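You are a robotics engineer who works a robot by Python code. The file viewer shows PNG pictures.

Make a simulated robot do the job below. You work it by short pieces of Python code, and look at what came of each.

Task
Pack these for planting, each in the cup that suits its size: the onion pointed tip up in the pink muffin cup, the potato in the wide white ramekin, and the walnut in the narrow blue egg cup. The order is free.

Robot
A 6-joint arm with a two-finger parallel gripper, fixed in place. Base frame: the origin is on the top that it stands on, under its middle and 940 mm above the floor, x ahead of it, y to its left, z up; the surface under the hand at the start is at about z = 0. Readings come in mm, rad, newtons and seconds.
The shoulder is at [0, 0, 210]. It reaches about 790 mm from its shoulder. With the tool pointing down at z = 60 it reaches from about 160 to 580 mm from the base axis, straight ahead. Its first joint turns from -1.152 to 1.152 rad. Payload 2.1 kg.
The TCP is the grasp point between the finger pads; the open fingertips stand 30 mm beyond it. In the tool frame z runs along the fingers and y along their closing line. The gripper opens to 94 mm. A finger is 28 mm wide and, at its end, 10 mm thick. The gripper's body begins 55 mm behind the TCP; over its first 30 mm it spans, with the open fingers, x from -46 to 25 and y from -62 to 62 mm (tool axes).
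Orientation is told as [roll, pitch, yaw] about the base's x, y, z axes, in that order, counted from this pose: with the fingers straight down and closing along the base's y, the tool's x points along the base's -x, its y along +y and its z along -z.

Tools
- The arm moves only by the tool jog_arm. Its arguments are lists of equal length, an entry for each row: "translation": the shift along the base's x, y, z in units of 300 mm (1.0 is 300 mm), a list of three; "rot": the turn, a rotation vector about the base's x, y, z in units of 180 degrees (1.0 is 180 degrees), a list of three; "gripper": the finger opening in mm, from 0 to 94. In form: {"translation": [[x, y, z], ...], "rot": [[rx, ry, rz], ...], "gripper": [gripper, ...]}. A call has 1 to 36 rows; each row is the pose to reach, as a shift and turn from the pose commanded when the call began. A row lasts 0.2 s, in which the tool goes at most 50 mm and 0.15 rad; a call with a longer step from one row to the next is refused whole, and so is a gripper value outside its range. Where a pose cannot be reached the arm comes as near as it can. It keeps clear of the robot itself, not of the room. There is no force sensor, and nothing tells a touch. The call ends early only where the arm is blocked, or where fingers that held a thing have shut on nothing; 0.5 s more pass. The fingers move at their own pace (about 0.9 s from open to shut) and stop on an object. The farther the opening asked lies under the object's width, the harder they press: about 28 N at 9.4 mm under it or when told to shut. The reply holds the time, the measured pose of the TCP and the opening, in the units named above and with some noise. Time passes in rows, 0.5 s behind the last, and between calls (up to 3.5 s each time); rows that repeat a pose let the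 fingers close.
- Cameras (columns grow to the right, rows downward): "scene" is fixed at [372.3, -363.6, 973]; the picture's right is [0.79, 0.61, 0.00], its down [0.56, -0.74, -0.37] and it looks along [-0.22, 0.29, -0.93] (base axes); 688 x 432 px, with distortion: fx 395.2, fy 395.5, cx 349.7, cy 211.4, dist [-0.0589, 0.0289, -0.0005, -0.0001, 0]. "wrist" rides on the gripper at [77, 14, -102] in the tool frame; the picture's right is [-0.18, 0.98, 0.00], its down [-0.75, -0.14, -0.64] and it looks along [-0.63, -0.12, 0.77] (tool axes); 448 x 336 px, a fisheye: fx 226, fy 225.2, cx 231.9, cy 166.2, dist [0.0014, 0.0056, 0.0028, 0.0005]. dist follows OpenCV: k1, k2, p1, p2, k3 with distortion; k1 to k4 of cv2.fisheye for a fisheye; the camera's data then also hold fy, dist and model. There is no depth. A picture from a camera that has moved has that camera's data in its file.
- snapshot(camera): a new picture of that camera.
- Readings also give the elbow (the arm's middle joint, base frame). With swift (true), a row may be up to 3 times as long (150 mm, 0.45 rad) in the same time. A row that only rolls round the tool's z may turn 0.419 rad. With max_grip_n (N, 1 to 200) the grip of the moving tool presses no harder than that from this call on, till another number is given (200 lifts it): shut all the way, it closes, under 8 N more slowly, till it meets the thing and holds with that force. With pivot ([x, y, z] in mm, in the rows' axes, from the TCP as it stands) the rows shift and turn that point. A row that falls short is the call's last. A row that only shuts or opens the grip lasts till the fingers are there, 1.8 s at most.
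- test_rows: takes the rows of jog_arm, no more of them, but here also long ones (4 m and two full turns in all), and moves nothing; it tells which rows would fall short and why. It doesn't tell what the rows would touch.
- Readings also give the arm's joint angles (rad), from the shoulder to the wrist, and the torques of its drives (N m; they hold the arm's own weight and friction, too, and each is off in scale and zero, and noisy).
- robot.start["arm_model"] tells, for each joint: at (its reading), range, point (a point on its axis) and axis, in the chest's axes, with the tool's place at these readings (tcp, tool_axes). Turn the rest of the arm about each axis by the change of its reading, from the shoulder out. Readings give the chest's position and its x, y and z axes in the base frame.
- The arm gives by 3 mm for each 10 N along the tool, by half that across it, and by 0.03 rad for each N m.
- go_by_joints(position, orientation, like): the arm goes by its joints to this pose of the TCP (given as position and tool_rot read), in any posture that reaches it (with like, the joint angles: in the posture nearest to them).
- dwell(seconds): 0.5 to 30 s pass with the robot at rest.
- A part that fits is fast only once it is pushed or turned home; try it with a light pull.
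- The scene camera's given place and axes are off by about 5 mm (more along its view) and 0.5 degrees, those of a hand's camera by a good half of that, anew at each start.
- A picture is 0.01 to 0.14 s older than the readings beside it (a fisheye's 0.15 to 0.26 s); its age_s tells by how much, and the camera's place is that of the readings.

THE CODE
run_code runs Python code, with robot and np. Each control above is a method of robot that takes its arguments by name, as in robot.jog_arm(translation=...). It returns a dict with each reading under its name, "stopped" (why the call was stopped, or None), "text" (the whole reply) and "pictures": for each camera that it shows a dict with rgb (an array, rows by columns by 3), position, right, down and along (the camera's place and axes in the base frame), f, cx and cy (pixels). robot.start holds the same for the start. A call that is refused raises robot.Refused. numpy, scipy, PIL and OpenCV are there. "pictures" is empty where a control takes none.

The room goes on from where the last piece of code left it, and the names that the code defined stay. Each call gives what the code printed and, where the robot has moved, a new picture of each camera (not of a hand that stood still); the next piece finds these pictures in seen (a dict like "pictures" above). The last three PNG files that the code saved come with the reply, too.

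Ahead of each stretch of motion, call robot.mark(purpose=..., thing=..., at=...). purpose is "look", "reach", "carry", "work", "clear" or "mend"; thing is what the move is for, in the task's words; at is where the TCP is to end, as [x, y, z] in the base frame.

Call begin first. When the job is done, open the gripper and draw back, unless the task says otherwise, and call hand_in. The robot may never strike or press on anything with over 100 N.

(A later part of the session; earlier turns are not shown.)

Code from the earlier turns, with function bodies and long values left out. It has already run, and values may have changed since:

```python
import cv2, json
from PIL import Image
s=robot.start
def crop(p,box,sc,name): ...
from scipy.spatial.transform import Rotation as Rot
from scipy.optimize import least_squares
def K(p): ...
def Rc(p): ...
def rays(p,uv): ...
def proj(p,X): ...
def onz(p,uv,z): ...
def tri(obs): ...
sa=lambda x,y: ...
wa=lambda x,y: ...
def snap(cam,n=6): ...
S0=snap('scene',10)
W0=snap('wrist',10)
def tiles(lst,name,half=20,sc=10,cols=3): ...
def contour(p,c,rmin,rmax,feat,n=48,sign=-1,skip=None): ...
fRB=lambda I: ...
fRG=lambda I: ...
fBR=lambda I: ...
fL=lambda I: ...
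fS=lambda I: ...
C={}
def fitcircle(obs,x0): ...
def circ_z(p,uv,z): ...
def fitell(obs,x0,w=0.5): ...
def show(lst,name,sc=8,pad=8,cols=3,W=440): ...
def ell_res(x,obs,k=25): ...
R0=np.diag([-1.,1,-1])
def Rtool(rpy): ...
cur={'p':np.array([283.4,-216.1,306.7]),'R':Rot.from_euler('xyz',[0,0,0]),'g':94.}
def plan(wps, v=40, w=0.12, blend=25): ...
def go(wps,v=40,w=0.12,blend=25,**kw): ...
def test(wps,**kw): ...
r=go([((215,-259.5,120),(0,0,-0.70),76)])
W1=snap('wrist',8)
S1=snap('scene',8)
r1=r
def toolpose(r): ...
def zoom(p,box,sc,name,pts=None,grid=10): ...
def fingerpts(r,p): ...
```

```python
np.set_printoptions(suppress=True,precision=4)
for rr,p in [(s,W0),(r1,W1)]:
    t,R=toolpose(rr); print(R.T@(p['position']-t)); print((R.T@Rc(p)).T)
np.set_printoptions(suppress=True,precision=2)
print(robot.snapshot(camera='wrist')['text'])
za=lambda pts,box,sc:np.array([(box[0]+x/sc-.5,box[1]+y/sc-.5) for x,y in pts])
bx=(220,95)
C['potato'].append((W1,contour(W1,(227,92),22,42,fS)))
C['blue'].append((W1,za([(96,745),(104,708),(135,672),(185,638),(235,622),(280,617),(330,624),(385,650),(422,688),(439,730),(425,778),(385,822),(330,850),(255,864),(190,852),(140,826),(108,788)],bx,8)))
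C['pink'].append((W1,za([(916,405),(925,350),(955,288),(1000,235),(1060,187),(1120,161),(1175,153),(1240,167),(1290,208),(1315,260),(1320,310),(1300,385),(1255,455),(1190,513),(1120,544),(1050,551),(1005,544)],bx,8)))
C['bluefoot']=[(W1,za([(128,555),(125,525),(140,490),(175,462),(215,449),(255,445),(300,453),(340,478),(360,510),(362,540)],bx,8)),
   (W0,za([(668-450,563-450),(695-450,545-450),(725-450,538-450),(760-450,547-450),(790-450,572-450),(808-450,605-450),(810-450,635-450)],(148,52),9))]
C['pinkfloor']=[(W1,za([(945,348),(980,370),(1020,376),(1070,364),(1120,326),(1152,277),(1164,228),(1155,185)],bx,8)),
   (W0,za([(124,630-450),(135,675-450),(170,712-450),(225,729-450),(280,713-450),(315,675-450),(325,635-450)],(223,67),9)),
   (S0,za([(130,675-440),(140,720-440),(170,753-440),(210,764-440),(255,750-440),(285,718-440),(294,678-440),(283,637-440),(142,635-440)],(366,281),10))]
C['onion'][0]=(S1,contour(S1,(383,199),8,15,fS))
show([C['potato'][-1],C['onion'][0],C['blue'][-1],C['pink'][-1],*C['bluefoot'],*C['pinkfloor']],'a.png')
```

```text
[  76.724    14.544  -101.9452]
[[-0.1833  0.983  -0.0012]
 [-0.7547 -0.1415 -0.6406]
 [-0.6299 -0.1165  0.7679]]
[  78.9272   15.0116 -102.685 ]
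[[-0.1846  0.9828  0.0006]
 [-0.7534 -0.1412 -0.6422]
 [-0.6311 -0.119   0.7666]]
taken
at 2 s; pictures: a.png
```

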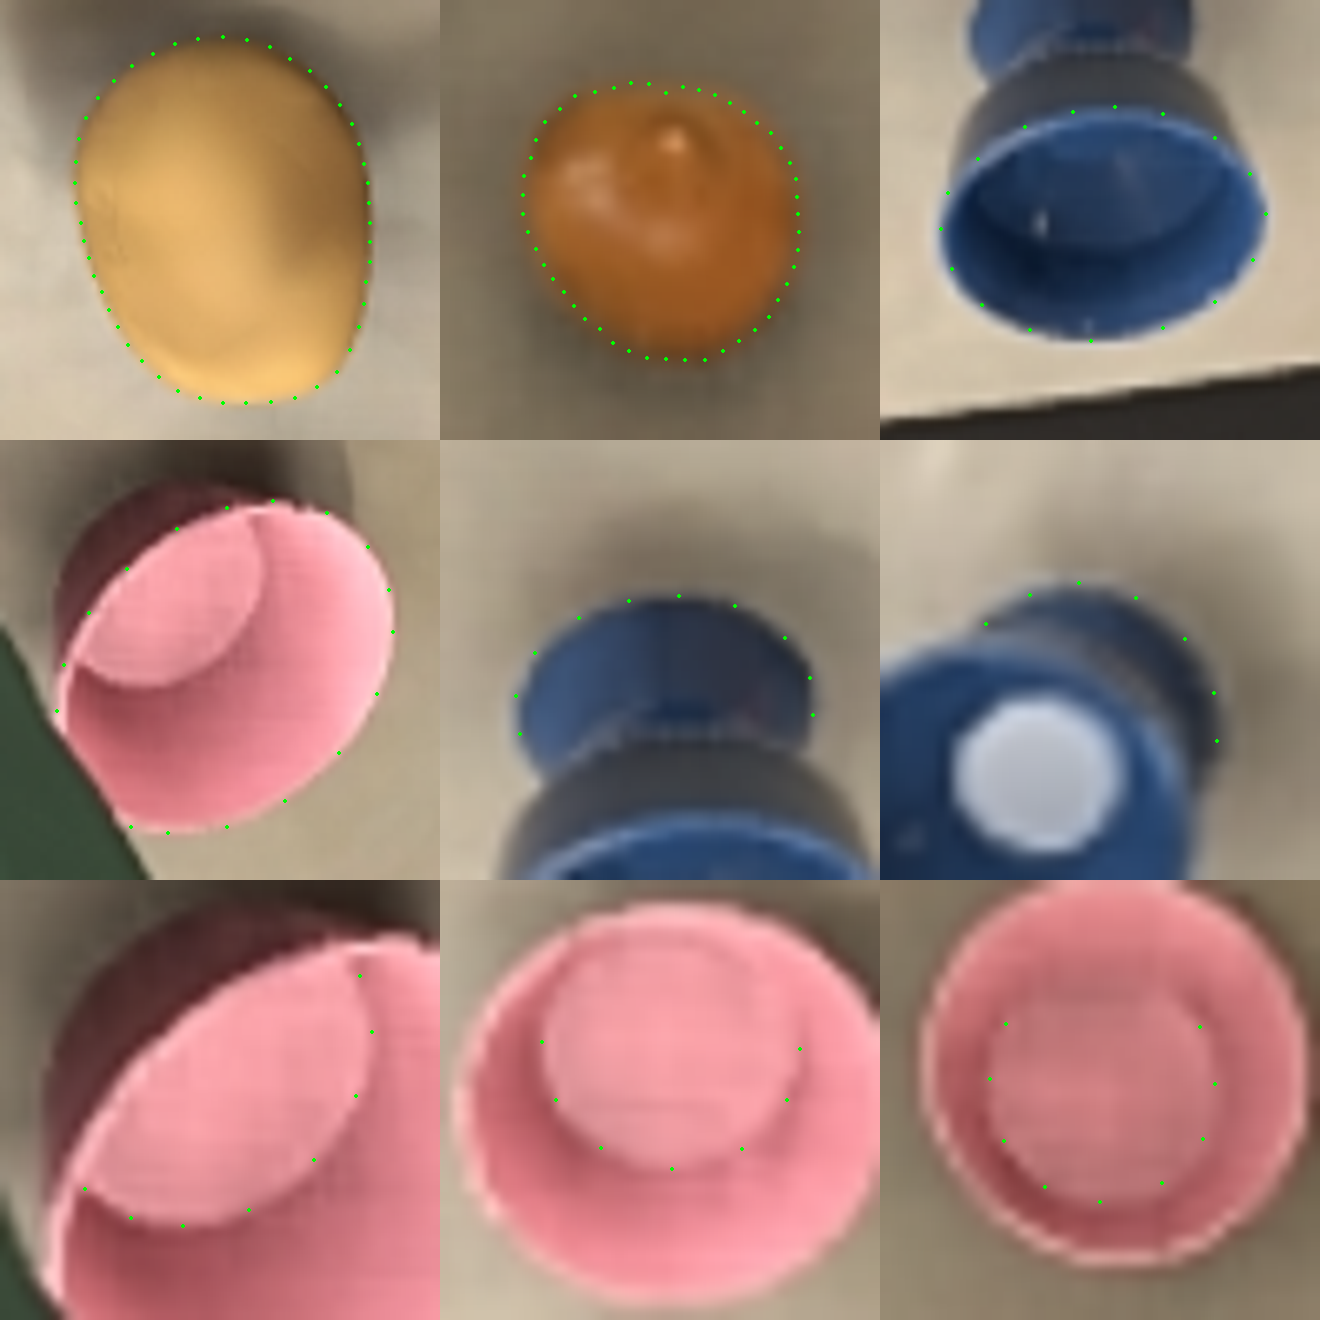

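```python
Mt=np.array([77,14.4,-102.]); 
MR=Rot.from_matrix([toolpose(s)[1].T@Rc(W0),toolpose(r1)[1].T@Rc(W1)]).mean().as_matrix()
def tool_from_cam(p):
    R=Rc(p)@MR.T; return p['position']-R@Mt,R
for p in (W0,W1):
    t,R=tool_from_cam(p); print(t,Rot.from_matrix(R@R0.T).as_euler('xyz')*1000)
def setcam(p,pos,R):
    q=dict(p); q['position']=pos; q['right'],q['down'],q['along']=R.T; return q
views=[W0,W1]
FING=[(94,za([(149,320),(251,568),(1285,129),(1292,418)],(140,90),8)),(75.8,za([(244,299),(340,553),(1180,140),(1191,424)],(140,90),8))]
P0=dict(sp=np.zeros(3),sr=np.zeros(3),wp=np.zeros(3),wr=np.zeros(3),fing=np.array([14,30,0.]),
  pink=np.array([357,-198,30,33.,2,20]),blue=np.array([300,-318,50,24.,1,18]),white=np.array([455,-308,44,42.]),
  potato=np.array([215,-259,22,36,25,22,-0.7]),walnut=np.array([234,93,15,19,16,15,1.3]),onion=np.array([194,14,26,31,30,26,0.]))
def corr(p,P,i=None):
    if p['model']!='fisheye':
        return setcam(p,p['position']+P['sp'],Rot.from_rotvec(P['sr']/1000).as_matrix()@Rc(p))
    t,R=tool_from_cam(p)
    for i,v in enumerate(views):
        if v is p and 'v%d'%i in P: t=t+P['v%d'%i][:3]; R=Rot.from_rotvec(P['v%d'%i][3:]/1000).as_matrix()@R
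    return setcam(p,t+R@(Mt+P['wp']),R@Rot.from_rotvec(P['wr']/1000).as_matrix()@MR)
def circ_res(p,uv,c,z,rad):
    Q=onz(p,uv,z); d=Q[:,:2]-c; n=np.linalg.norm(d,axis=1); e=d/n[:,None]
    A=proj(p,np.c_[c+e*rad,np.full(len(n),z)]); T=proj(p,np.c_[c+e*rad+.1*np.c_[-e[:,1],e[:,0]],np.full(len(n),z)])-A
    T/=np.linalg.norm(T,axis=1)[:,None]; D=uv-A
    return D[:,0]*T[:,1]-D[:,1]*T[:,0]
extra=lambda P,cc:[]
def bundle(P0):
    P0=dict(P0)
    for i in range(len(views)): P0.setdefault('v%d'%i,np.zeros(6))
    keys=list(P0); idx=np.cumsum([0]+[len(P0[k]) for k in keys])
    un=lambda x:{k:x[idx[i]:idx[i+1]] for i,k in enumerate(keys)}
    def res(x,rep=False):
        P=un(x); cache={}
        def cc(p):
            if id(p) not in cache: cache[id(p)]=corr(p,P)
            return cache[id(p)]
        o=[P['sp']/[4,4,7],P['sr']/6,P['wp']/2.2,P['wr']/3.5,(P['fing']-[14,30,0])/[.7,1,.7]]
        for i in range(len(views)): o.append(P['v%d'%i]/[.5,.5,.5,2,2,2])
        pc=setcam(W0,Mt+P['wp'],Rot.from_rotvec(P['wr']/1000).as_matrix()@MR); a,z,dg=P['fing']
        for g,uv in FING:
            h=g/2+dg; e=(proj(pc,[[a,-h,z],[-a,-h,z],[a,h,z],[-a,h,z]])-uv).ravel(); o.append(e/.8)
            if rep: print('fing',e)
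        for n,k,j in [('pink','pink',2),('blue','blue',2),('white','white',2),('pinkfloor','pink',4),('bluefoot','blue',4)]:
            for p,uv in C[n]:
                e=circ_res(cc(p),uv,P[k][:2],P[k][j],P[k][j+1]); o.append(e/.25*np.sqrt(min(1,6/len(e))))
                if rep: print(n,p['model'],round(e.mean(),2),round(e.std(),2))
        for n,sg in [('potato',1.),('walnut',1.),('onion',1.5)]:
            for p,uv in C[n]:
                e=ell_res(P[n],[(cc(p),uv)],k=P0[n][4]); o.append(e/sg*np.sqrt(6/48))
                if rep: print(n,p['model'],round(e.mean(),2),round(e.std(),2))
            o.append([(P[n][2]-P[n][5])/1.5])
        o.append([(P['pink'][4]-2)/1.5,(P['blue'][4]-.5)/1.5])
        o+=extra(P,cc)
        return np.concatenate(o)
    r=least_squares(res,np.concatenate([P0[k] for k in keys]),x_scale='jac'); res(r.x,True)
    sd=un(np.sqrt(np.diag(np.linalg.pinv(r.jac.T@r.jac)))); P=un(r.x)
    for k in keys: print(k,P[k],'+-',sd[k])
    return P
P=bundle(P0)
```

```text
[ 283.3  -215.9   306.77] [ 0.07 -2.17 -1.35]
[ 214.98 -258.76  120.86] [  -0.07   -0.83 -701.65]
fing [-0.19 -0.23  0.26 -0.    0.13  0.02 -0.07 -0.62]
fing [-0.01 -0.14  0.39  0.06 -0.47  0.33  0.11  0.34]
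pink radial 0.01 0.19
pink fisheye 0.07 0.19
pink fisheye -0.07 0.23
blue radial -0.1 0.1
blue fisheye -0.02 0.14
blue fisheye 0.06 0.26
white radial 0.1 0.12
white fisheye -0.11 0.17
pinkfloor fisheye -0.04 0.24
pinkfloor fisheye -0.14 0.17
pinkfloor radial 0.27 0.14
bluefoot fisheye 0.01 0.22
bluefoot fisheye -0.01 0.25
potato radial -0.12 0.64
potato fisheye -0.15 0.54
potato fisheye 0.2 0.7
walnut radial -0.11 0.48
walnut fisheye 0.1 0.44
onion radial -0.06 0.9
onion fisheye 0.07 0.74
sp [-3.34 -0.35  1.73] +- [3.12 2.95 3.59]
sr [-1.43  2.55 -1.36] +- [3.25 3.37 3.45]
wp [1.15 0.95 1.85] +- [0.76 0.46 1.05]
wr [-0.83  3.09 -1.63] +- [2.2  2.44 2.6 ]
fing [13.9  29.41  0.85] +- [0.24 0.89 0.38]
pink [ 352.41 -198.75   30.77   33.2     2.88   20.61] +- [0.9  0.75 0.99 0.16 1.04 0.17]
blue [ 295.57 -318.98   45.74   23.85   -0.68   18.79] +- [0.8  0.79 0.96 0.13 1.03 0.19]
white [ 450.83 -308.33   41.07   42.51] +- [1.18 0.96 1.32 0.23]
potato [ 211.41 -259.03   20.41   36.79   26.5    20.41   -0.72] +- [0.86 0.88 2.07 0.75 0.46 2.41 0.04]
walnut [229.45  94.52  11.62  19.79  16.23  11.85   1.38] +- [1.32 2.73 3.53 1.16 0.53 3.62 0.15]
onion [184.56  18.16  11.92  34.76  31.03  11.93  -0.53] +- [1.78 3.93 8.18 1.39 1.26 8.28 0.23]
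v0 [ 0.04 -0.12 -0.07 -0.93  0.46 -0.57] +- [0.45 0.45 0.47 1.7  1.75 1.76]
v1 [ 0.02  0.12  0.12  0.98 -0.44  0.98] +- [0.45 0.45 0.45 1.8  1.84 1.81]
at 2 s; pictures: none, as the robot has not moved
```

```python
def fitzr(obs,c,x0):
    r=least_squares(lambda x:np.concatenate([circ_res(corr(p,P),uv,c,x[0],x[1]) for p,uv in obs]),x0); return r.x,r.fun.std()
wf=[(W0,za([(x-900,y-450) for x,y in [(1040,680),(1060,712),(1100,735),(1170,742),(1240,720),(1278,688)]],(177,121),9)),(S0,za([(x-880,y-440) for x,y in [(1242,670),(1222,590),(1225,740)]],(374,347),10))]
print('white floor',fitzr(wf,P['white'][:2],[5,35]))
wi=[(S0,contour(S0,(395.7,369.2),14,18,fL,sign=1))]
print('white inner',circ_z(corr(S0,P),wi[0][1],41))
bf=[(S0,contour(S0,(337.5,330),2,7,fL)),(W0,contour(W0,(175.3,74.3),3,8,fL))]
print('blue floor',fitzr(bf,P['blue'][:2],[20,10]))
import matplotlib; matplotlib.use('Agg')
```

```text
white floor (array([ 1.41, 36.69]), np.float64(0.6266418836280975))
white inner [ 451.   -308.24   37.05]
blue floor (array([20.03, 10.04]), np.float64(0.12707916054120097))
Traceback (most recent call last):
  File "code10", line 10, in <module>
    import matplotlib; matplotlib.use('Agg')
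    ^^^^^^^^^^^^^^^^^
ModuleNotFoundError: No module named 'matplotlib'
at 2 s; pictures: none, as the robot has not moved
```

```python
from PIL import ImageDraw
def top(p,c,z,half=55,sc=4,yaw=0,circles=()):
    q=corr(p,P); g=(np.arange(2*half*sc)+.5)/sc-half
    B,A=np.meshgrid(g,g)  # A: along heading (down), B: left (to the right of picture)
    X=np.c_[c[0]+A.ravel()*np.cos(yaw)-B.ravel()*np.sin(yaw),c[1]+A.ravel()*np.sin(yaw)+B.ravel()*np.cos(yaw),np.full(A.size,z)]
    uv=proj(q,X).astype(np.float32)
    im=Image.fromarray(cv2.remap(p['rgb'],uv[:,0].reshape(A.shape),uv[:,1].reshape(A.shape),cv2.INTER_CUBIC)); d=ImageDraw.Draw(im); m=half*sc
    for k in range(-50,51,10):
        d.line((m+k*sc,m-3,m+k*sc,m+3),fill=(0,0,255)); d.line((m-3,m+k*sc,m+3,m+k*sc),fill=(0,0,255))
    for rad in circles:
        for a in np.linspace(0,6.283,60): d.point((m+rad*sc*np.cos(a),m+rad*sc*np.sin(a)),fill=(255,0,0)); d.point((m+1+rad*sc*np.cos(a),m+rad*sc*np.sin(a)),fill=(255,0,0))
    return im
def sheet(ims,name,cols=3):
    w,h=ims[0].size; out=Image.new('RGB',(w*min(cols,len(ims)),h*((len(ims)+cols-1)//cols)))
    for i,im in enumerate(ims): out.paste(im,((i%cols)*w,(i//cols)*h))
    out.save(name)
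sheet([top(p,P['potato'][:2],21,yaw=-.71) for p in (S0,W0,W1)]+[top(p,P['white'][:2],41,yaw=-.71,circles=(38,42)) for p in (S1,W0)]+[top(S1,P['white'][:2],5,yaw=-.71,circles=(35,))],'a.png')
```

```text
at 2 s; pictures: a.png
```

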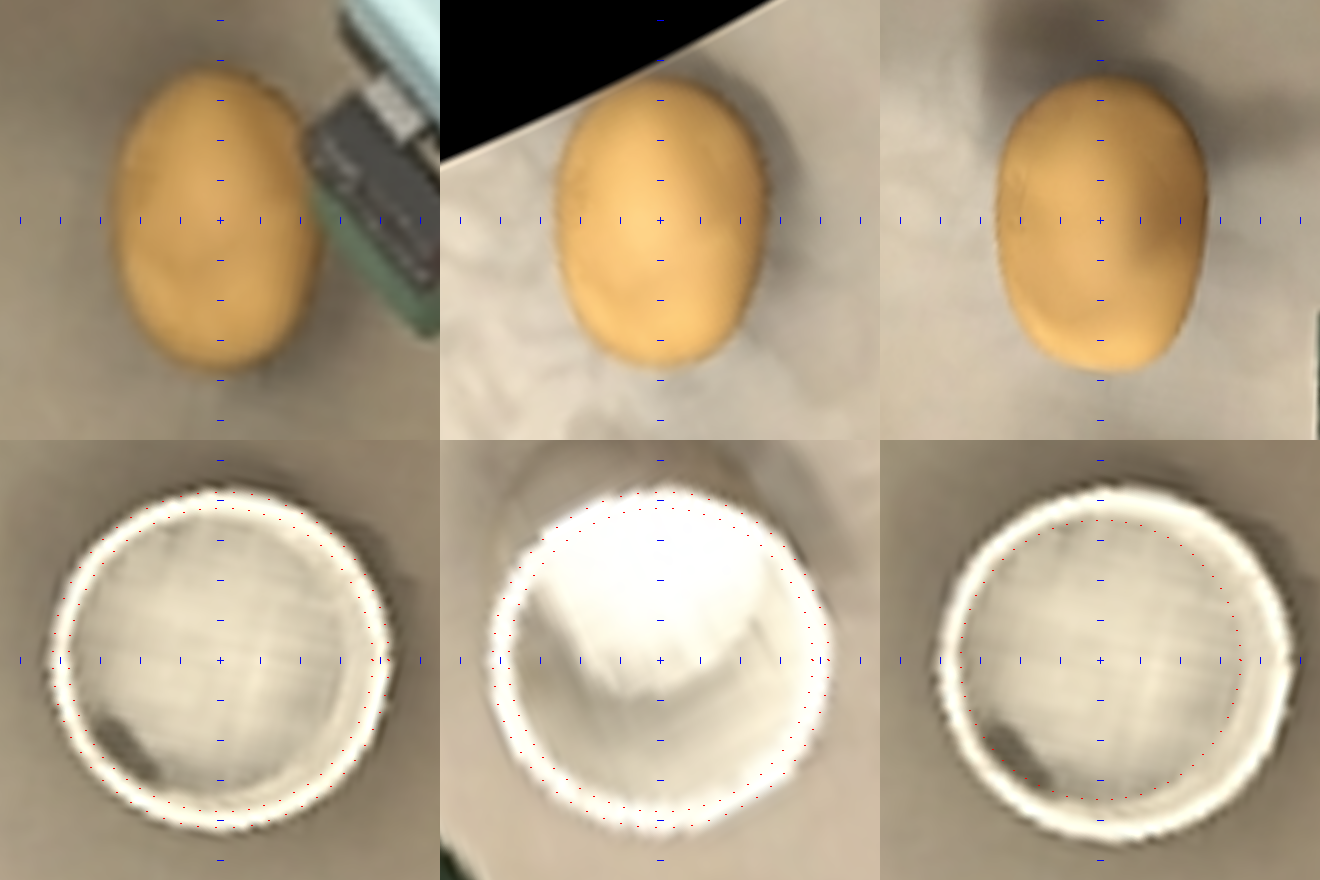

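```python
yaw=-0.715; th=np.radians(35)
Rg=Rtool([0,-th,yaw]); print(Rg[:,2])
pc=np.array([211.4,-259.0,20.8]); pg=pc-26*Rg[:,2]; print(pg,'cam',pg+Rg@Mt,'low corner',pg+Rg@[14,0,30],'wrist',pg-196*Rg[:,2])
test([(pg-22*Rg[:,2]+[0,0,8],(0,-th,yaw),76),(pg,None,None)])
```

```text
[ 0.43 -0.38 -0.82]
[ 200.14 -249.22   42.1 ] cam [ 117.78 -158.64   81.49] low corner [ 204.47 -252.99    9.49] wrist [ 115.25 -175.52  202.65]
9 would fall short: row 8, 9 (row 8: joint 3 at its end (1 is at the shoulder); short by 3.0 mm and 0.0 rad; no clear posture reaches the last pose from here; it does with the tool turned by [0.0, 0.244, -0.105] rad about the base axes)
at 2 s; pictures: scene, wrist
```

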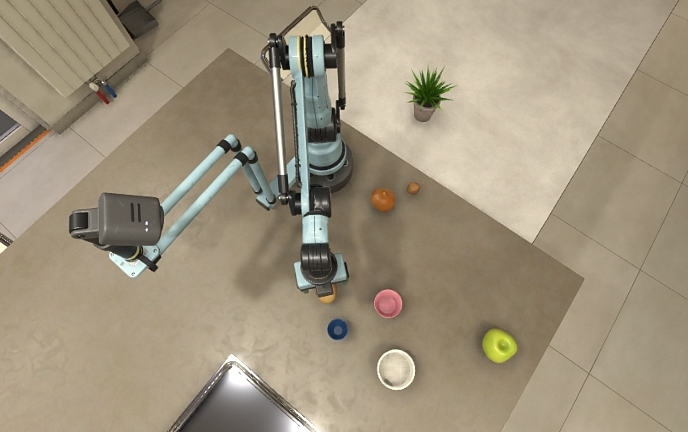

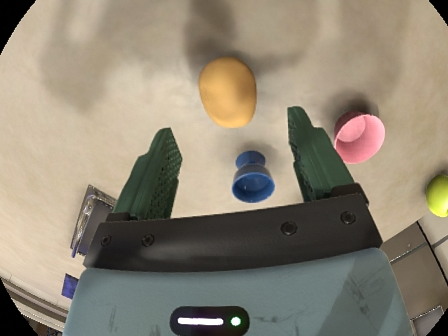

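```python
for d in (32,30,27):
    th=np.radians(d); Rg=Rtool([0,-th,yaw]); pg=pc-26*Rg[:,2]; print(d,pg,'cam',pg+Rg@Mt,'low corner',pg+Rg@[14,0,30])
    test([(pg-15*Rg[:,2]+[0,0,12],(0,-th,yaw),76),(pg,None,None)])
```

```text
32 [ 201.   -249.97   42.85] cam [ 120.32 -160.84   88.55] low corner [ 204.04 -252.61    9.99]
8 every row is in reach
30 [ 201.58 -250.48   43.32] cam [ 122.16 -162.45   93.15] low corner [ 203.76 -252.36   10.34]
8 every row is in reach
27 [ 202.49 -251.26   43.97] cam [ 125.16 -165.05   99.89] low corner [ 203.35 -252.01   10.88]
8 every row is in reach
at 2 s; pictures: scene, wrist
```

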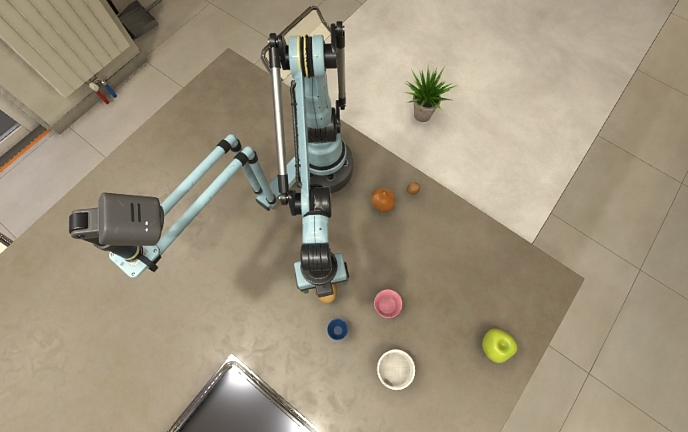

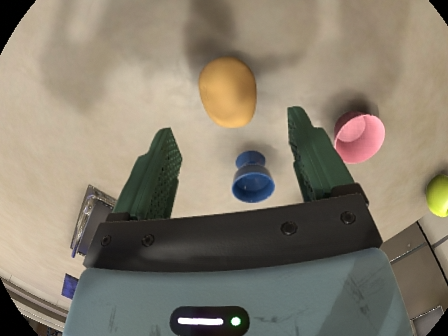

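```python
def grip(g,**kw):
    r=robot.jog_arm(translation=[[0,0,0]],rot=[[0,0,0]],gripper=[g],**kw); cur['g']=g
    print('grip',r['stopped'],r['position'],r['tool_rot'],r['gripper_width'],r['joint torques']); return r
th=np.radians(30); Rg=Rtool([0,-th,yaw]); pg=pc-25*Rg[:,2]
robot.mark(purpose='reach',thing='potato',at=pg.round(1).tolist())
r=go([(pg-10*Rg[:,2]+[0,0,14],(0,-th,yaw),74),(pg,None,None)])
W2=snap('wrist',6)
if r['stopped'] is None and np.linalg.norm(np.array(r['position'])-pg)<3:
    r=grip(0,max_grip_n=20)
W3=snap('wrist',6)
for p in (W2,W3):
    t,R=tool_from_cam(p); print(t,Rot.from_matrix(R@R0.T).as_euler('xyz')*1000)
zoom(W2,(130,60,330,220),6,'a.png'); zoom(W3,(130,60,330,220),6,'b.png')
```

```text
8 rows None [202.3, -250.1, 41.9] [-0.003, -0.528, -0.715] 73.0 [0.965, 0.244, 0.0, 2.882, 0.143, 1.059, -0.29] [0.19, -5.14, -0.11, -3.37, 0.14, -0.4, -0.02]
grip None [202.2, -250.0, 41.9] [-0.003, -0.528, -0.715] 53.4 [-0.15, -4.99, -0.09, -3.31, 0.19, -0.52, -0.02]
[ 202.79 -250.05   41.13] [  -2.77 -528.91 -713.12]
[ 202.69 -249.96   41.14] [  -3.36 -528.97 -712.66]
at 6 s; pictures: scene, wrist, a.png, b.png
```

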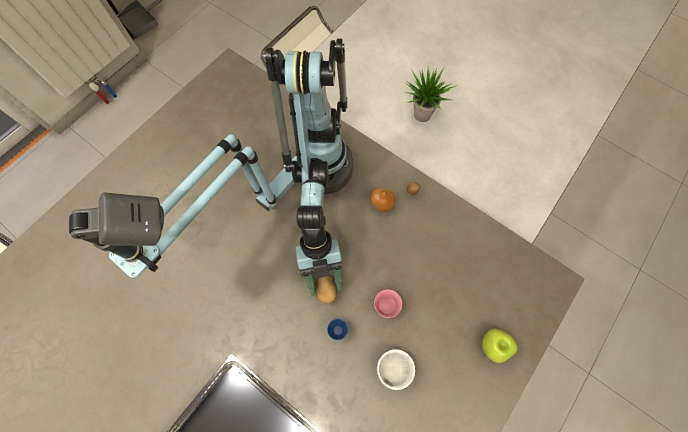

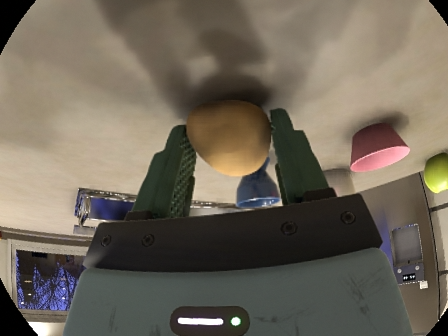

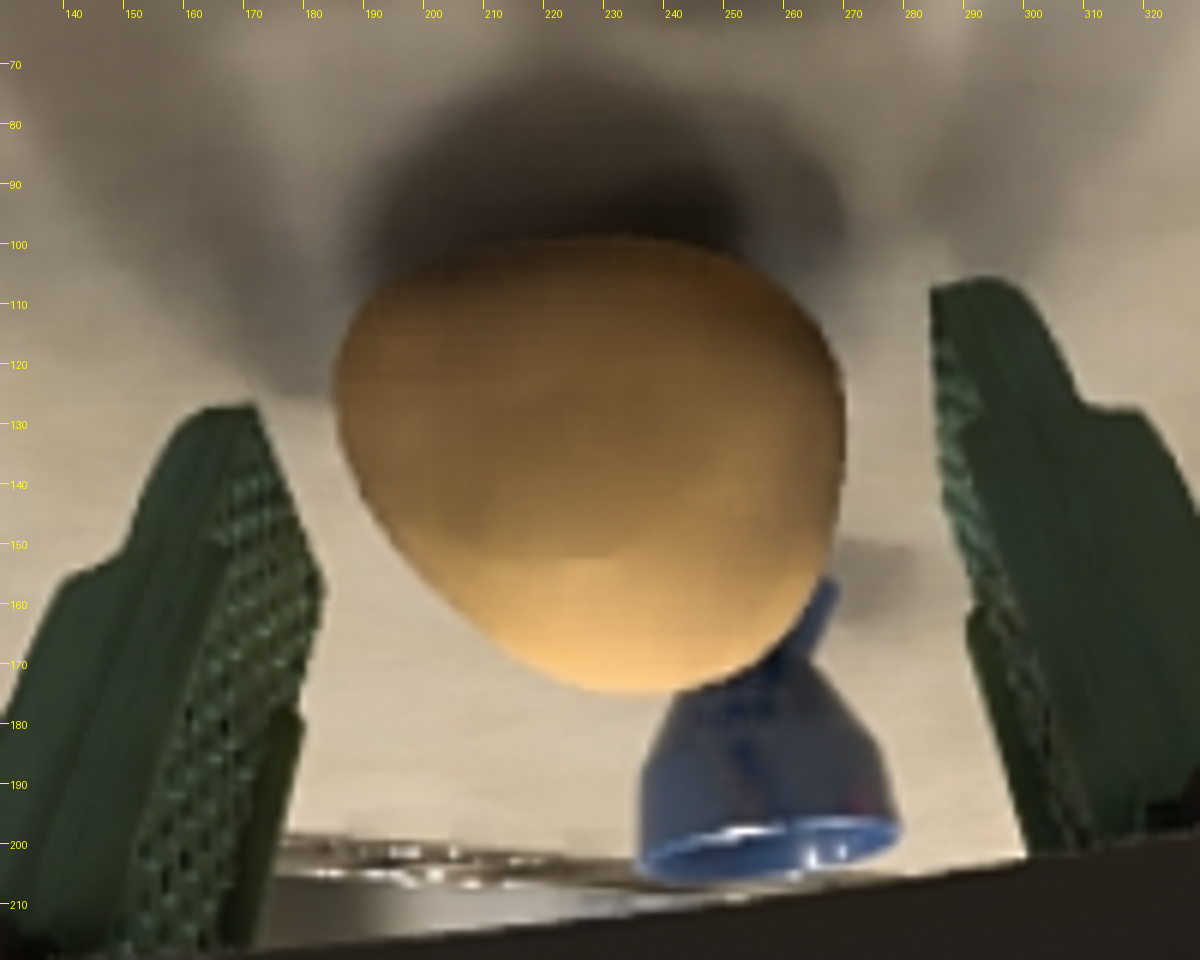

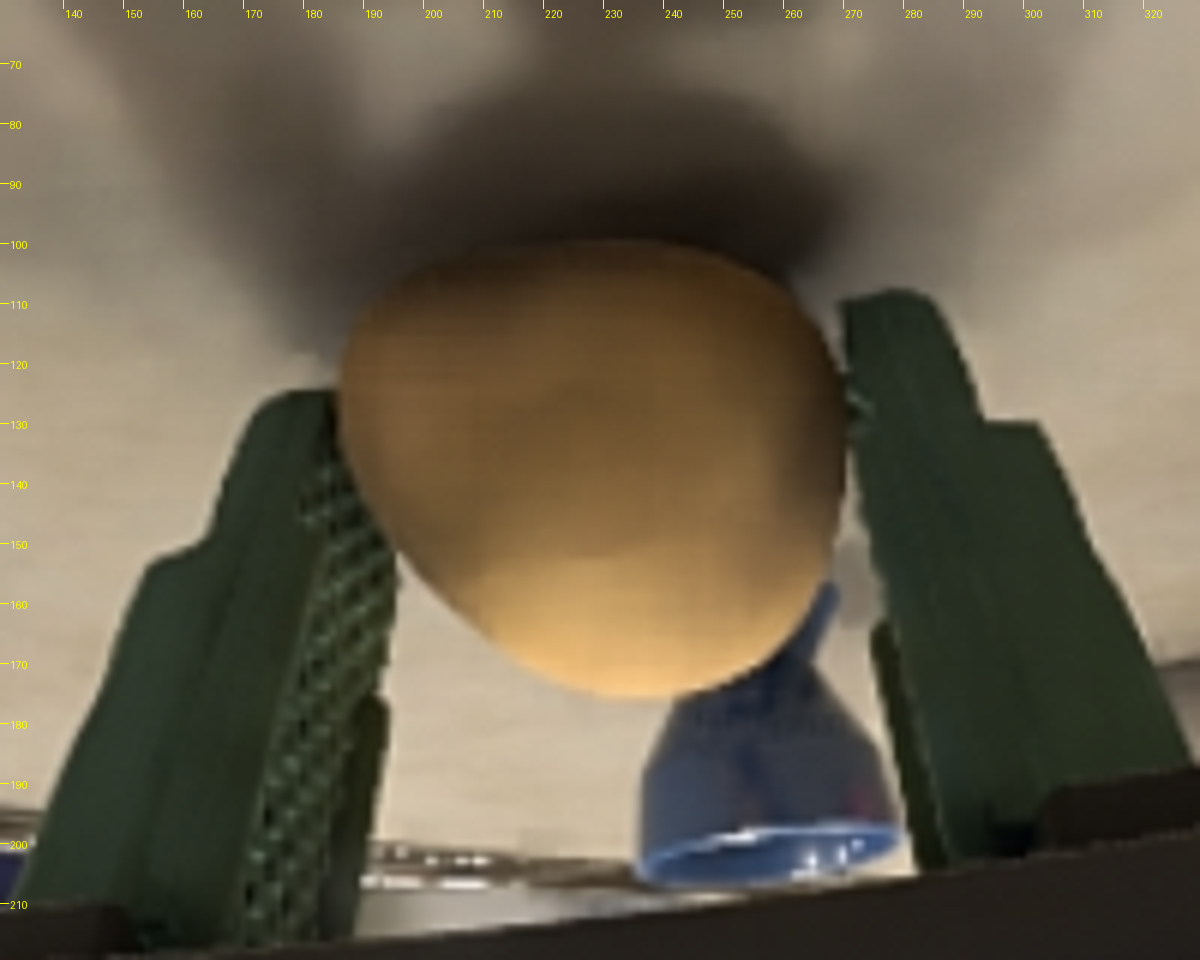

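```python
def circpts(p,c,z,rad,n=36):
    a=np.linspace(0,2*np.pi,n,endpoint=False); return proj(corr(p,P),np.c_[c[0]+rad*np.cos(a),c[1]+rad*np.sin(a),np.full(n,z)])
def allc(p): return np.vstack([circpts(p,P[k][:2],P[k][2],P[k][3]) for k in('pink','blue','white')]+[circpts(p,P['pink'][:2],0,22),circpts(p,P['white'][:2],0,40),circpts(p,P['blue'][:2],0,18.8)])
zoom(W3,(230,110,420,215),8,'a.png',allc(W3))
uvp=za([(333,385),(345,325),(385,278),(450,251),(530,237),(620,232),(700,243),(770,280),(820,335),(843,400),(843,470),(828,560),(790,628),(735,672),(660,691),(580,685),(510,655),(440,597),(380,525),(347,455)],(130,60),6)
obs=[(corr(p,P),uv) for p,uv in C['potato']]+[(corr(W2,P),uvp)]
print(fitell(obs,P['potato'],w=0))
```

```text
(array([ 211.48, -258.99,   20.01,   36.76,   26.6 ,   21.98,   -0.71]), np.float64(0.811593859982623))
at 6 s; pictures: a.png
```

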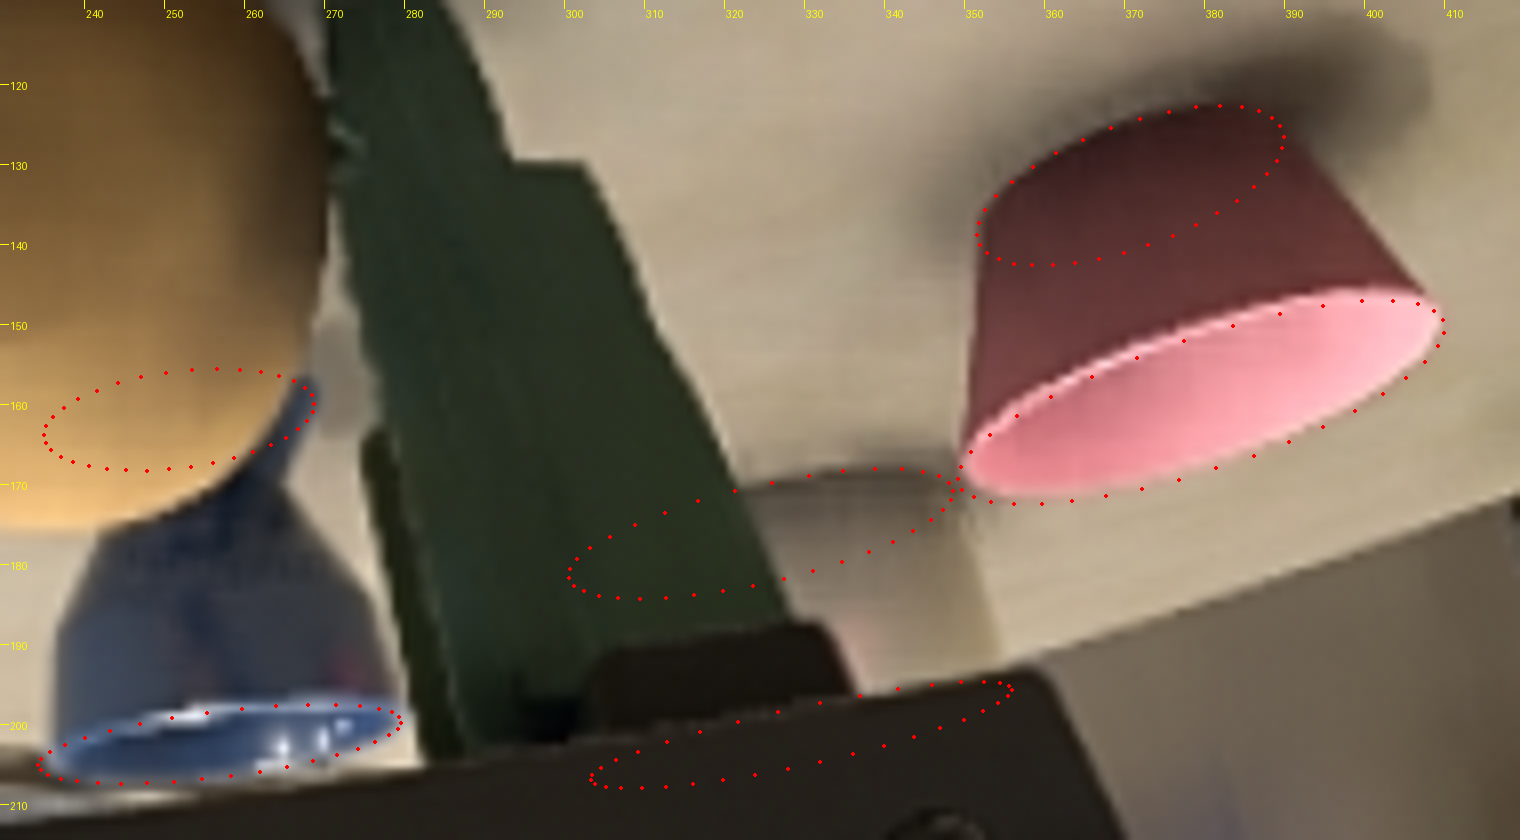

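```python
robot.mark(purpose='carry',thing='potato',at=[450.8,-308.3,73])
r=go([(pg+[8,-4,92],(0,-0.3,yaw),None),((450.8,-308.3,140),(0,0,yaw),None),((450.8,-308.3,112),None,None)],blend=40)
W4=snap('wrist',8); S4=snap('scene',6)
t,R=tool_from_cam(W4); print(t,Rot.from_matrix(R@R0.T).as_euler('xyz')*1000)
zoom(W4,(130,40,330,210),6,'a.png',circpts(W4,P['white'][:2],P['white'][2],P['white'][3])); zoom(S4,(350,310,450,410),8,'b.png')
```

```text
12 rows None [450.8, -306.9, 111.1] [0.0, -0.003, -0.72] 53.3 [0.599, 0.93, 0.0, 1.78, 0.002, 1.567, 0.12] [-0.09, -13.32, -0.11, -6.87, 0.06, 0.04, -0.03]
[ 452.49 -306.52  110.8 ] [   2.93   -4.41 -718.96]
at 8 s; pictures: scene, wrist, a.png, b.png
```

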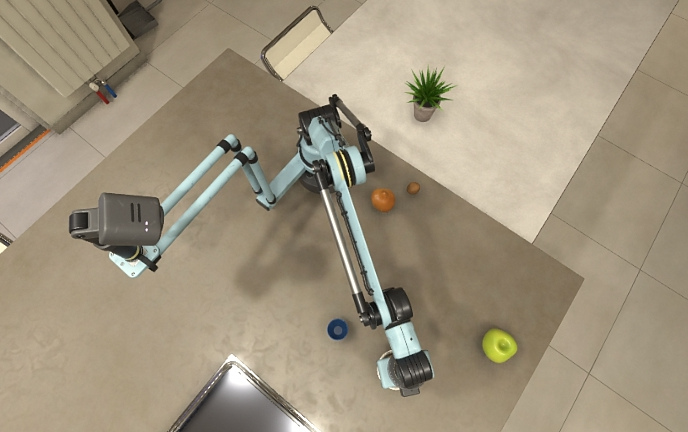

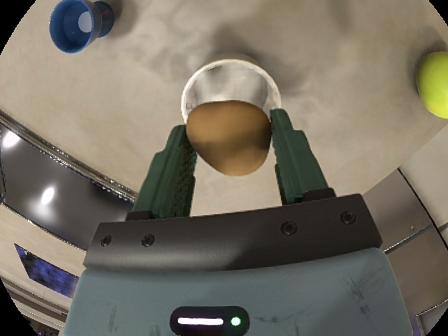

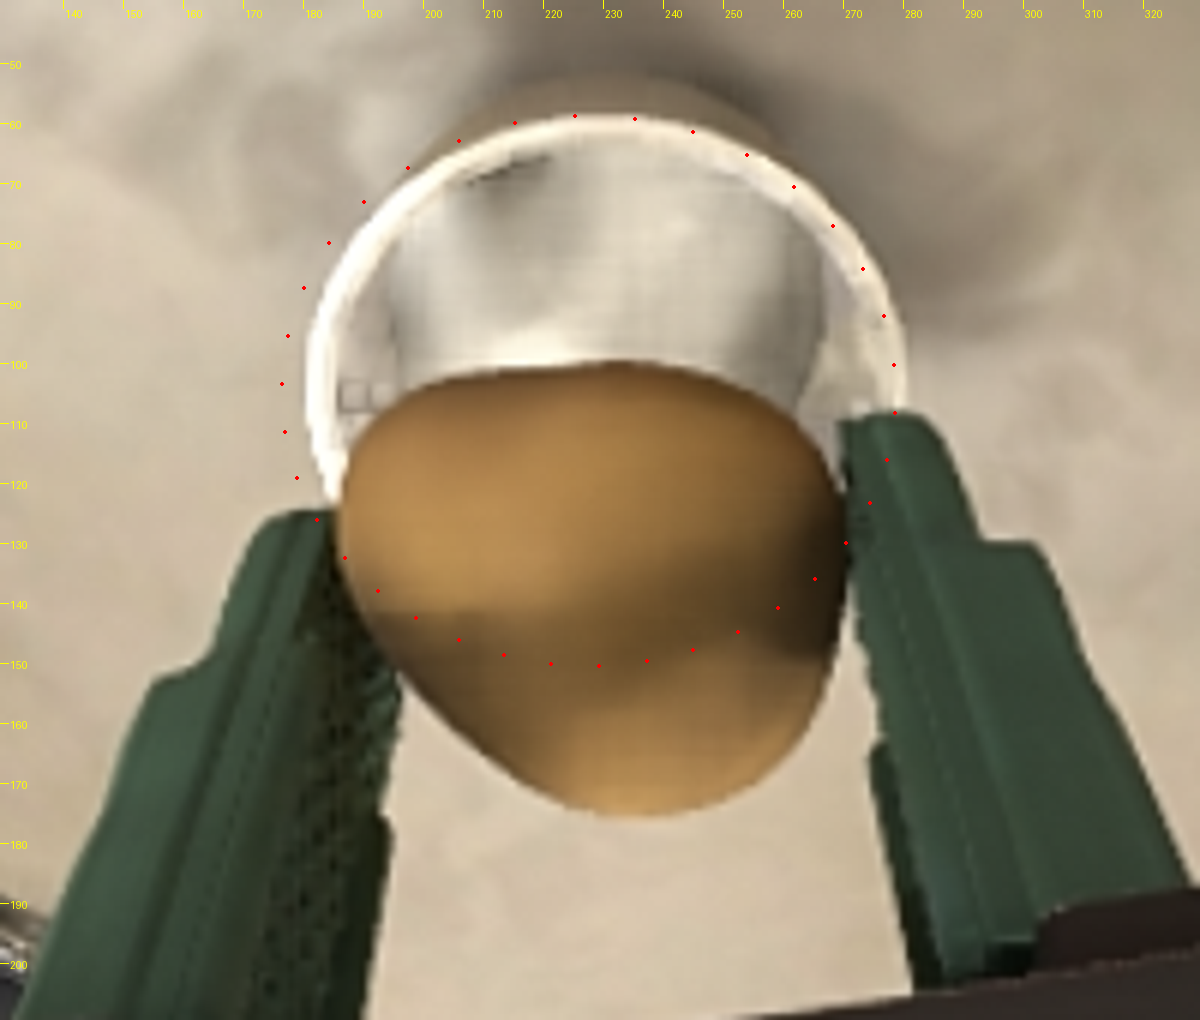

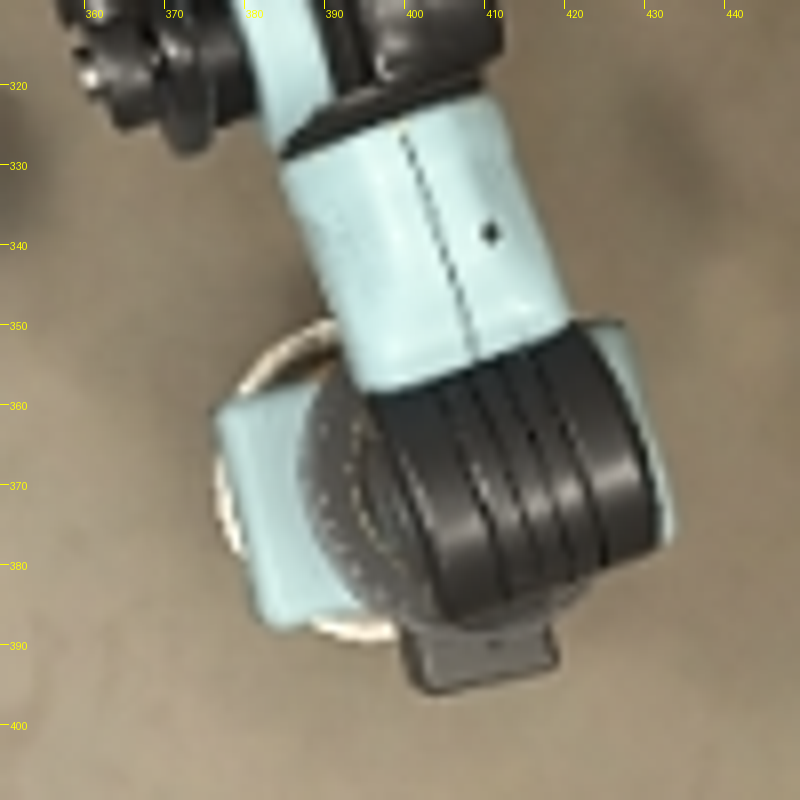

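```python
sk=lambda a:5<a<165
wo=contour(W4,(230,102),41.5,54,fL,n=72,skip=sk); wi=contour(W4,(230,102),35,48,fL,n=72,sign=1,skip=sk)
wo=contour(W4,(230,108),46.5,54,fL,n=72,skip=lambda a:a<172 or a>355); wi=contour(W4,(230,108),41,47.5,fL,n=72,sign=1,skip=lambda a:a<172 or a>355)
q=corr(W4,P); t4,R4=tool_from_cam(W4)
for z in (37,39,41,43):
    a=circ_z(q,wo,z); b=circ_z(q,wi,z); print(z,a,b,'in tool',R4.T@(np.r_[a[:2],z]-t4))
wb=za([(470,125),(520,94),(570,79),(620,74),(680,84),(730,108),(765,135)],(130,40),6)
wfl=za([(392,240),(391,300),(405,360),(822,260),(818,335),(797,405)],(130,40),6)
print('base',circ_z(q,wb,0),[circ_z(q,wfl,z) for z in (3,6)])
views.append(W4); C['white'].append((W4,wo))
zoom(W4,(40,0,130,70),12,'b.png',allc(W4)); zoom(W4,(170,45,290,135),9,'a.png',np.vstack([wo,wi]))
```

```text
37 [ 453.31 -307.51   42.47] [ 451.87 -306.57   37.45] in tool [-0.94 -0.42 73.8 ]
39 [ 452.74 -306.77   41.98] [ 451.31 -305.84   37.02] in tool [-0.03 -0.24 71.8 ]
41 [ 452.16 -306.03   41.49] [ 450.75 -305.11   36.59] in tool [ 0.88 -0.06 69.8 ]
43 [ 451.58 -305.29   41.01] [ 450.19 -304.38   36.16] in tool [ 1.79  0.12 67.79]
base [ 449.93 -301.67   34.19] [array([ 451.34, -304.6 ,   35.15]), array([ 450.65, -303.72,   34.65])]
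at 8 s; pictures: b.png, a.png
```

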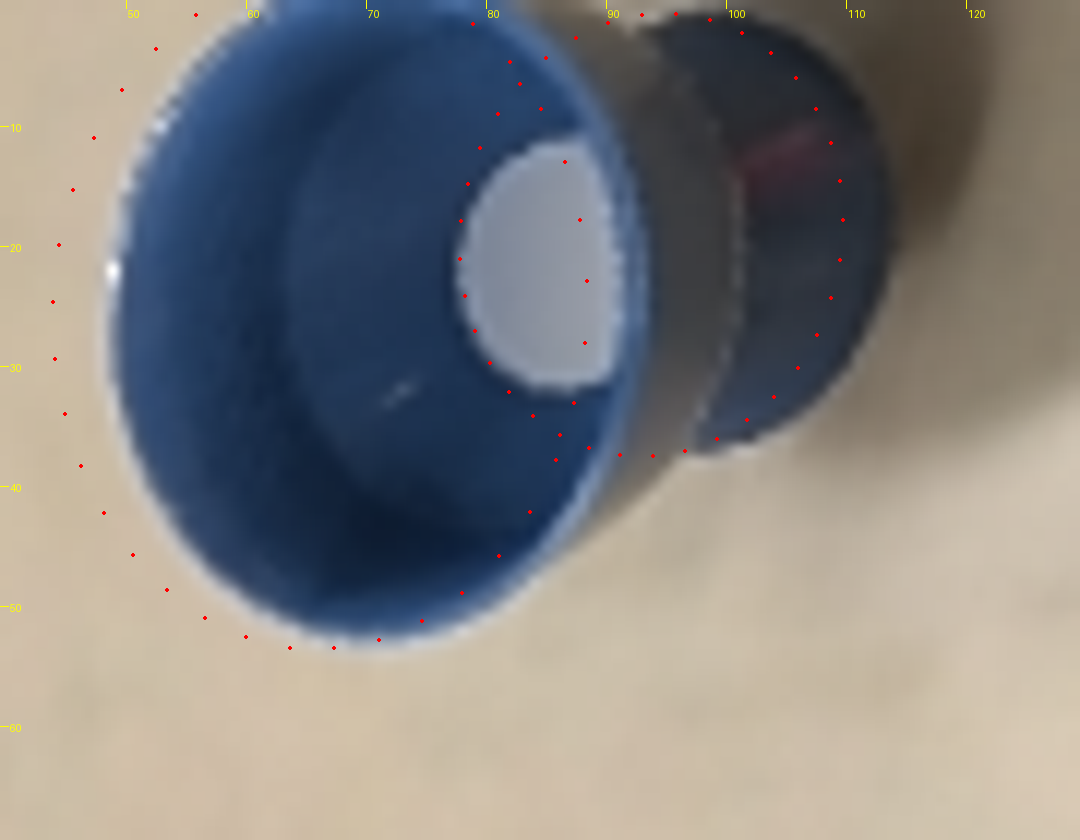

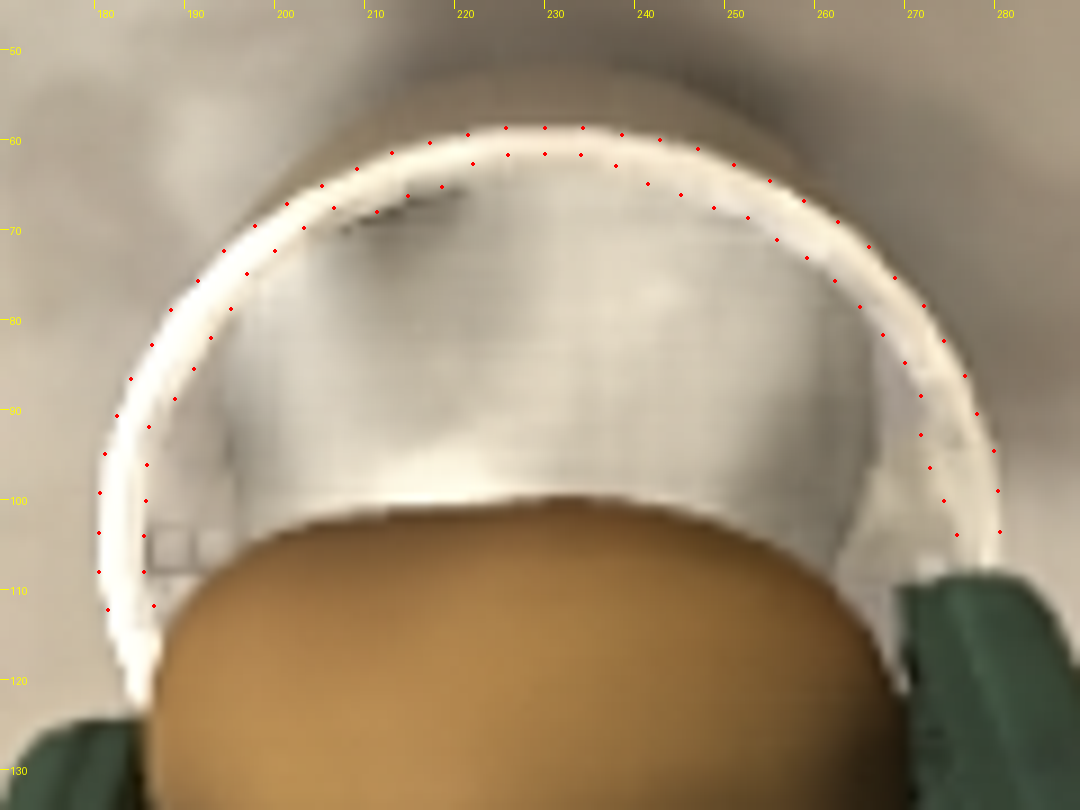

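```python
C['blue'].append((W4,za([(235,30),(165,115),(125,205),(108,320),(122,440),(165,535),(235,607),(310,641),(380,648),(460,628),(540,572),(605,475),(640,370),(650,270),(630,160),(585,70)],(40,0),12)))
C['bluefoot'].append((W4,za([(670,17),(730,16),(800,45),(860,112),(893,200),(885,295),(840,380),(775,437),(715,456)],(40,0),12)))
views.append(W3)
C['pink'].append((W3,za([(961,465),(985,428),(1050,387),(1140,345),(1230,314),(1310,295),(1380,289),(1425,297),(1441,320),(1415,360),(1350,402),(1255,447),(1150,480),(1050,496),(990,490)],(230,110),8)))
C['blue'].append((W3,za([(42,760),(70,740),(140,716),(230,701),(320,697),(380,704),(401,720),(370,745),(290,766),(200,779),(110,783),(60,775)],(230,110),8)))
import inspect
VS=np.array([1,1,1,5,5,5.])
def bundle(P0,rep=True):
    P0=dict(P0)
    for i in range(len(views)): P0.setdefault('v%d'%i,np.zeros(6))
    keys=list(P0); idx=np.cumsum([0]+[len(P0[k]) for k in keys])
    un=lambda x:{k:x[idx[i]:idx[i+1]] for i,k in enumerate(keys)}
    def res(x,rep=False):
        P=un(x); cache={}
        def cc(p):
            if id(p) not in cache: cache[id(p)]=corr(p,P)
            return cache[id(p)]
        o=[P['sp']/[4,4,7],P['sr']/6,P['wp']/2.2,P['wr']/3.5,(P['fing']-[14,30,0])/[.7,1,.7]]
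        for i in range(len(views)): o.append(P['v%d'%i]/VS)
        pc=setcam(W0,Mt+P['wp'],Rot.from_rotvec(P['wr']/1000).as_matrix()@MR); a,z,dg=P['fing']
        for g,uv in FING:
            h=g/2+dg; e=(proj(pc,[[a,-h,z],[-a,-h,z],[a,h,z],[-a,h,z]])-uv).ravel(); o.append(e/.8)
        for n,k,j in [('pink','pink',2),('blue','blue',2),('white','white',2),('pinkfloor','pink',4),('bluefoot','blue',4)]:
            for p,uv in C[n]:
                e=circ_res(cc(p),uv,P[k][:2],P[k][j],P[k][j+1]); o.append(e/.3*np.sqrt(min(1,6/len(e))))
                if rep: print(n,p['model'],round(e.mean(),2),round(e.std(),2),end='; ')
        for n,sg in [('potato',1.),('walnut',1.),('onion',1.5)]:
            for p,uv in C[n]:
                e=ell_res(P[n],[(cc(p),uv)],k=P0[n][4]); o.append(e/sg*np.sqrt(6/48))
                if rep: print(n,p['model'],round(e.mean(),2),round(e.std(),2),end='; ')
            o.append([(P[n][2]-P[n][5])/1.5,(P[n][5]-.9*P[n][4])/2.5])
        o.append([(P['pink'][4]-2)/1.5,(P['blue'][4]-.5)/1.5])
        return np.concatenate(o)
    r=least_squares(res,np.concatenate([P0[k] for k in keys]),x_scale='jac'); res(r.x,rep); print()
    sd=un(np.sqrt(np.diag(np.linalg.pinv(r.jac.T@r.jac)))); P=un(r.x)
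    for k in keys: print(k,P[k],'+-',sd[k])
    return P
P=bundle(P)
def toolc(p):
    t,R=tool_from_cam(p)
    for i,v in enumerate(views):
        if v is p: t=t+P['v%d'%i][:3]; R=Rot.from_rotvec(P['v%d'%i][3:]/1000).as_matrix()@R
    return t,R
t4,R4=toolc(W4); print('rim rel tool',P['white'][:3]-t4)
t3,R3=toolc(W3); pin=R3.T@(P['potato'][:3]-t3); print('potato in tool',pin,R4@pin)
```

```text
pink radial 0.01 0.18; pink fisheye 0.05 0.18; pink fisheye -0.12 0.22; pink fisheye 0.06 0.16; blue radial -0.04 0.11; blue fisheye 0.05 0.11; blue fisheye 0.15 0.25; blue fisheye -0.13 0.27; blue fisheye -0.13 0.25; white radial 0.07 0.15; white fisheye -0.13 0.19; white fisheye 0.03 0.19; pinkfloor fisheye -0.04 0.25; pinkfloor fisheye -0.15 0.16; pinkfloor radial 0.28 0.15; bluefoot fisheye 0.04 0.24; bluefoot fisheye -0.03 0.29; bluefoot fisheye -0.02 0.23; potato radial -0.06 0.68; potato fisheye -0.12 0.57; potato fisheye 0.16 0.73; walnut radial -0.03 0.47; walnut fisheye 0.02 0.41; onion radial 0.31 1.11; onion fisheye -0.93 1.07; 
sp [-2.41 -0.93  3.44] +- [3.15 2.98 3.53]
sr [-0.33  2.42  1.41] +- [3.27 3.38 3.36]
wp [1.28 0.81 0.62] +- [0.78 0.48 1.08]
wr [-1.88  4.44 -2.07] +- [2.45 2.43 2.45]
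fing [13.94 28.86  1.01] +- [0.24 0.88 0.4 ]
pink [ 353.1  -197.83   30.18   33.29    2.25   20.68] +- [0.87 0.87 0.86 0.16 0.92 0.2 ]
blue [ 296.34 -318.73   45.23   24.04   -0.92   19.04] +- [0.79 0.83 0.82 0.11 0.89 0.15]
white [ 451.83 -307.6    40.47   42.54] +- [0.94 0.91 1.17 0.25]
potato [ 211.65 -258.56   20.99   36.8    26.46   21.65   -0.72] +- [0.94 0.97 1.64 0.7  0.41 1.67 0.04]
walnut [229.25  94.58  13.91  19.22  16.14  14.16   1.34] +- [1.48 2.26 2.23 0.94 0.49 1.95 0.17]
onion [186.15  13.48  24.89  33.21  29.61  25.33  -0.44] +- [1.57 2.11 2.61 1.17 0.94 2.27 0.23]
v0 [ 0.94  0.21 -0.16 -0.43  0.71  0.13] +- [0.8  0.82 0.79 3.11 3.21 2.91]
v1 [ 0.26  0.25 -0.62  0.73 -0.3   4.26] +- [0.67 0.72 0.66 3.39 3.65 3.18]
v2 [-1.21 -0.49  1.74  1.24  1.46  0.14] +- [0.78 0.74 0.7  3.88 3.74 3.24]
v3 [0.16 0.09 0.08 5.03 1.71 0.14] +- [0.72 0.75 0.65 3.34 3.48 4.3 ]
rim rel tool [  0.55  -0.6  -72.07]
potato in tool [-0.56 -0.79 23.69] [ -0.01  -0.95 -23.7 ]
at 8 s; pictures: none, as the robot has not moved
```

```python
robot.mark(purpose='carry',thing='potato',at=[451.3,-308,71.5])
r=go([((451.3,-308.0,71.5),None,None)],v=25)
W5=snap('wrist',6)
zoom(W5,(130,40,330,210),6,'a.png',circpts(W5,P['white'][:2],P['white'][2],P['white'][3]))
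```

```text
5 rows None [451.7, -308.8, 72.5] [0.0, -0.001, -0.72] 53.3 [0.599, 0.99, 0.0, 1.892, 0.0, 1.569, 0.12] [0.48, -11.86, -0.24, -5.85, -0.07, -0.36, -0.04]
at 10 s; pictures: scene, wrist, a.png
```

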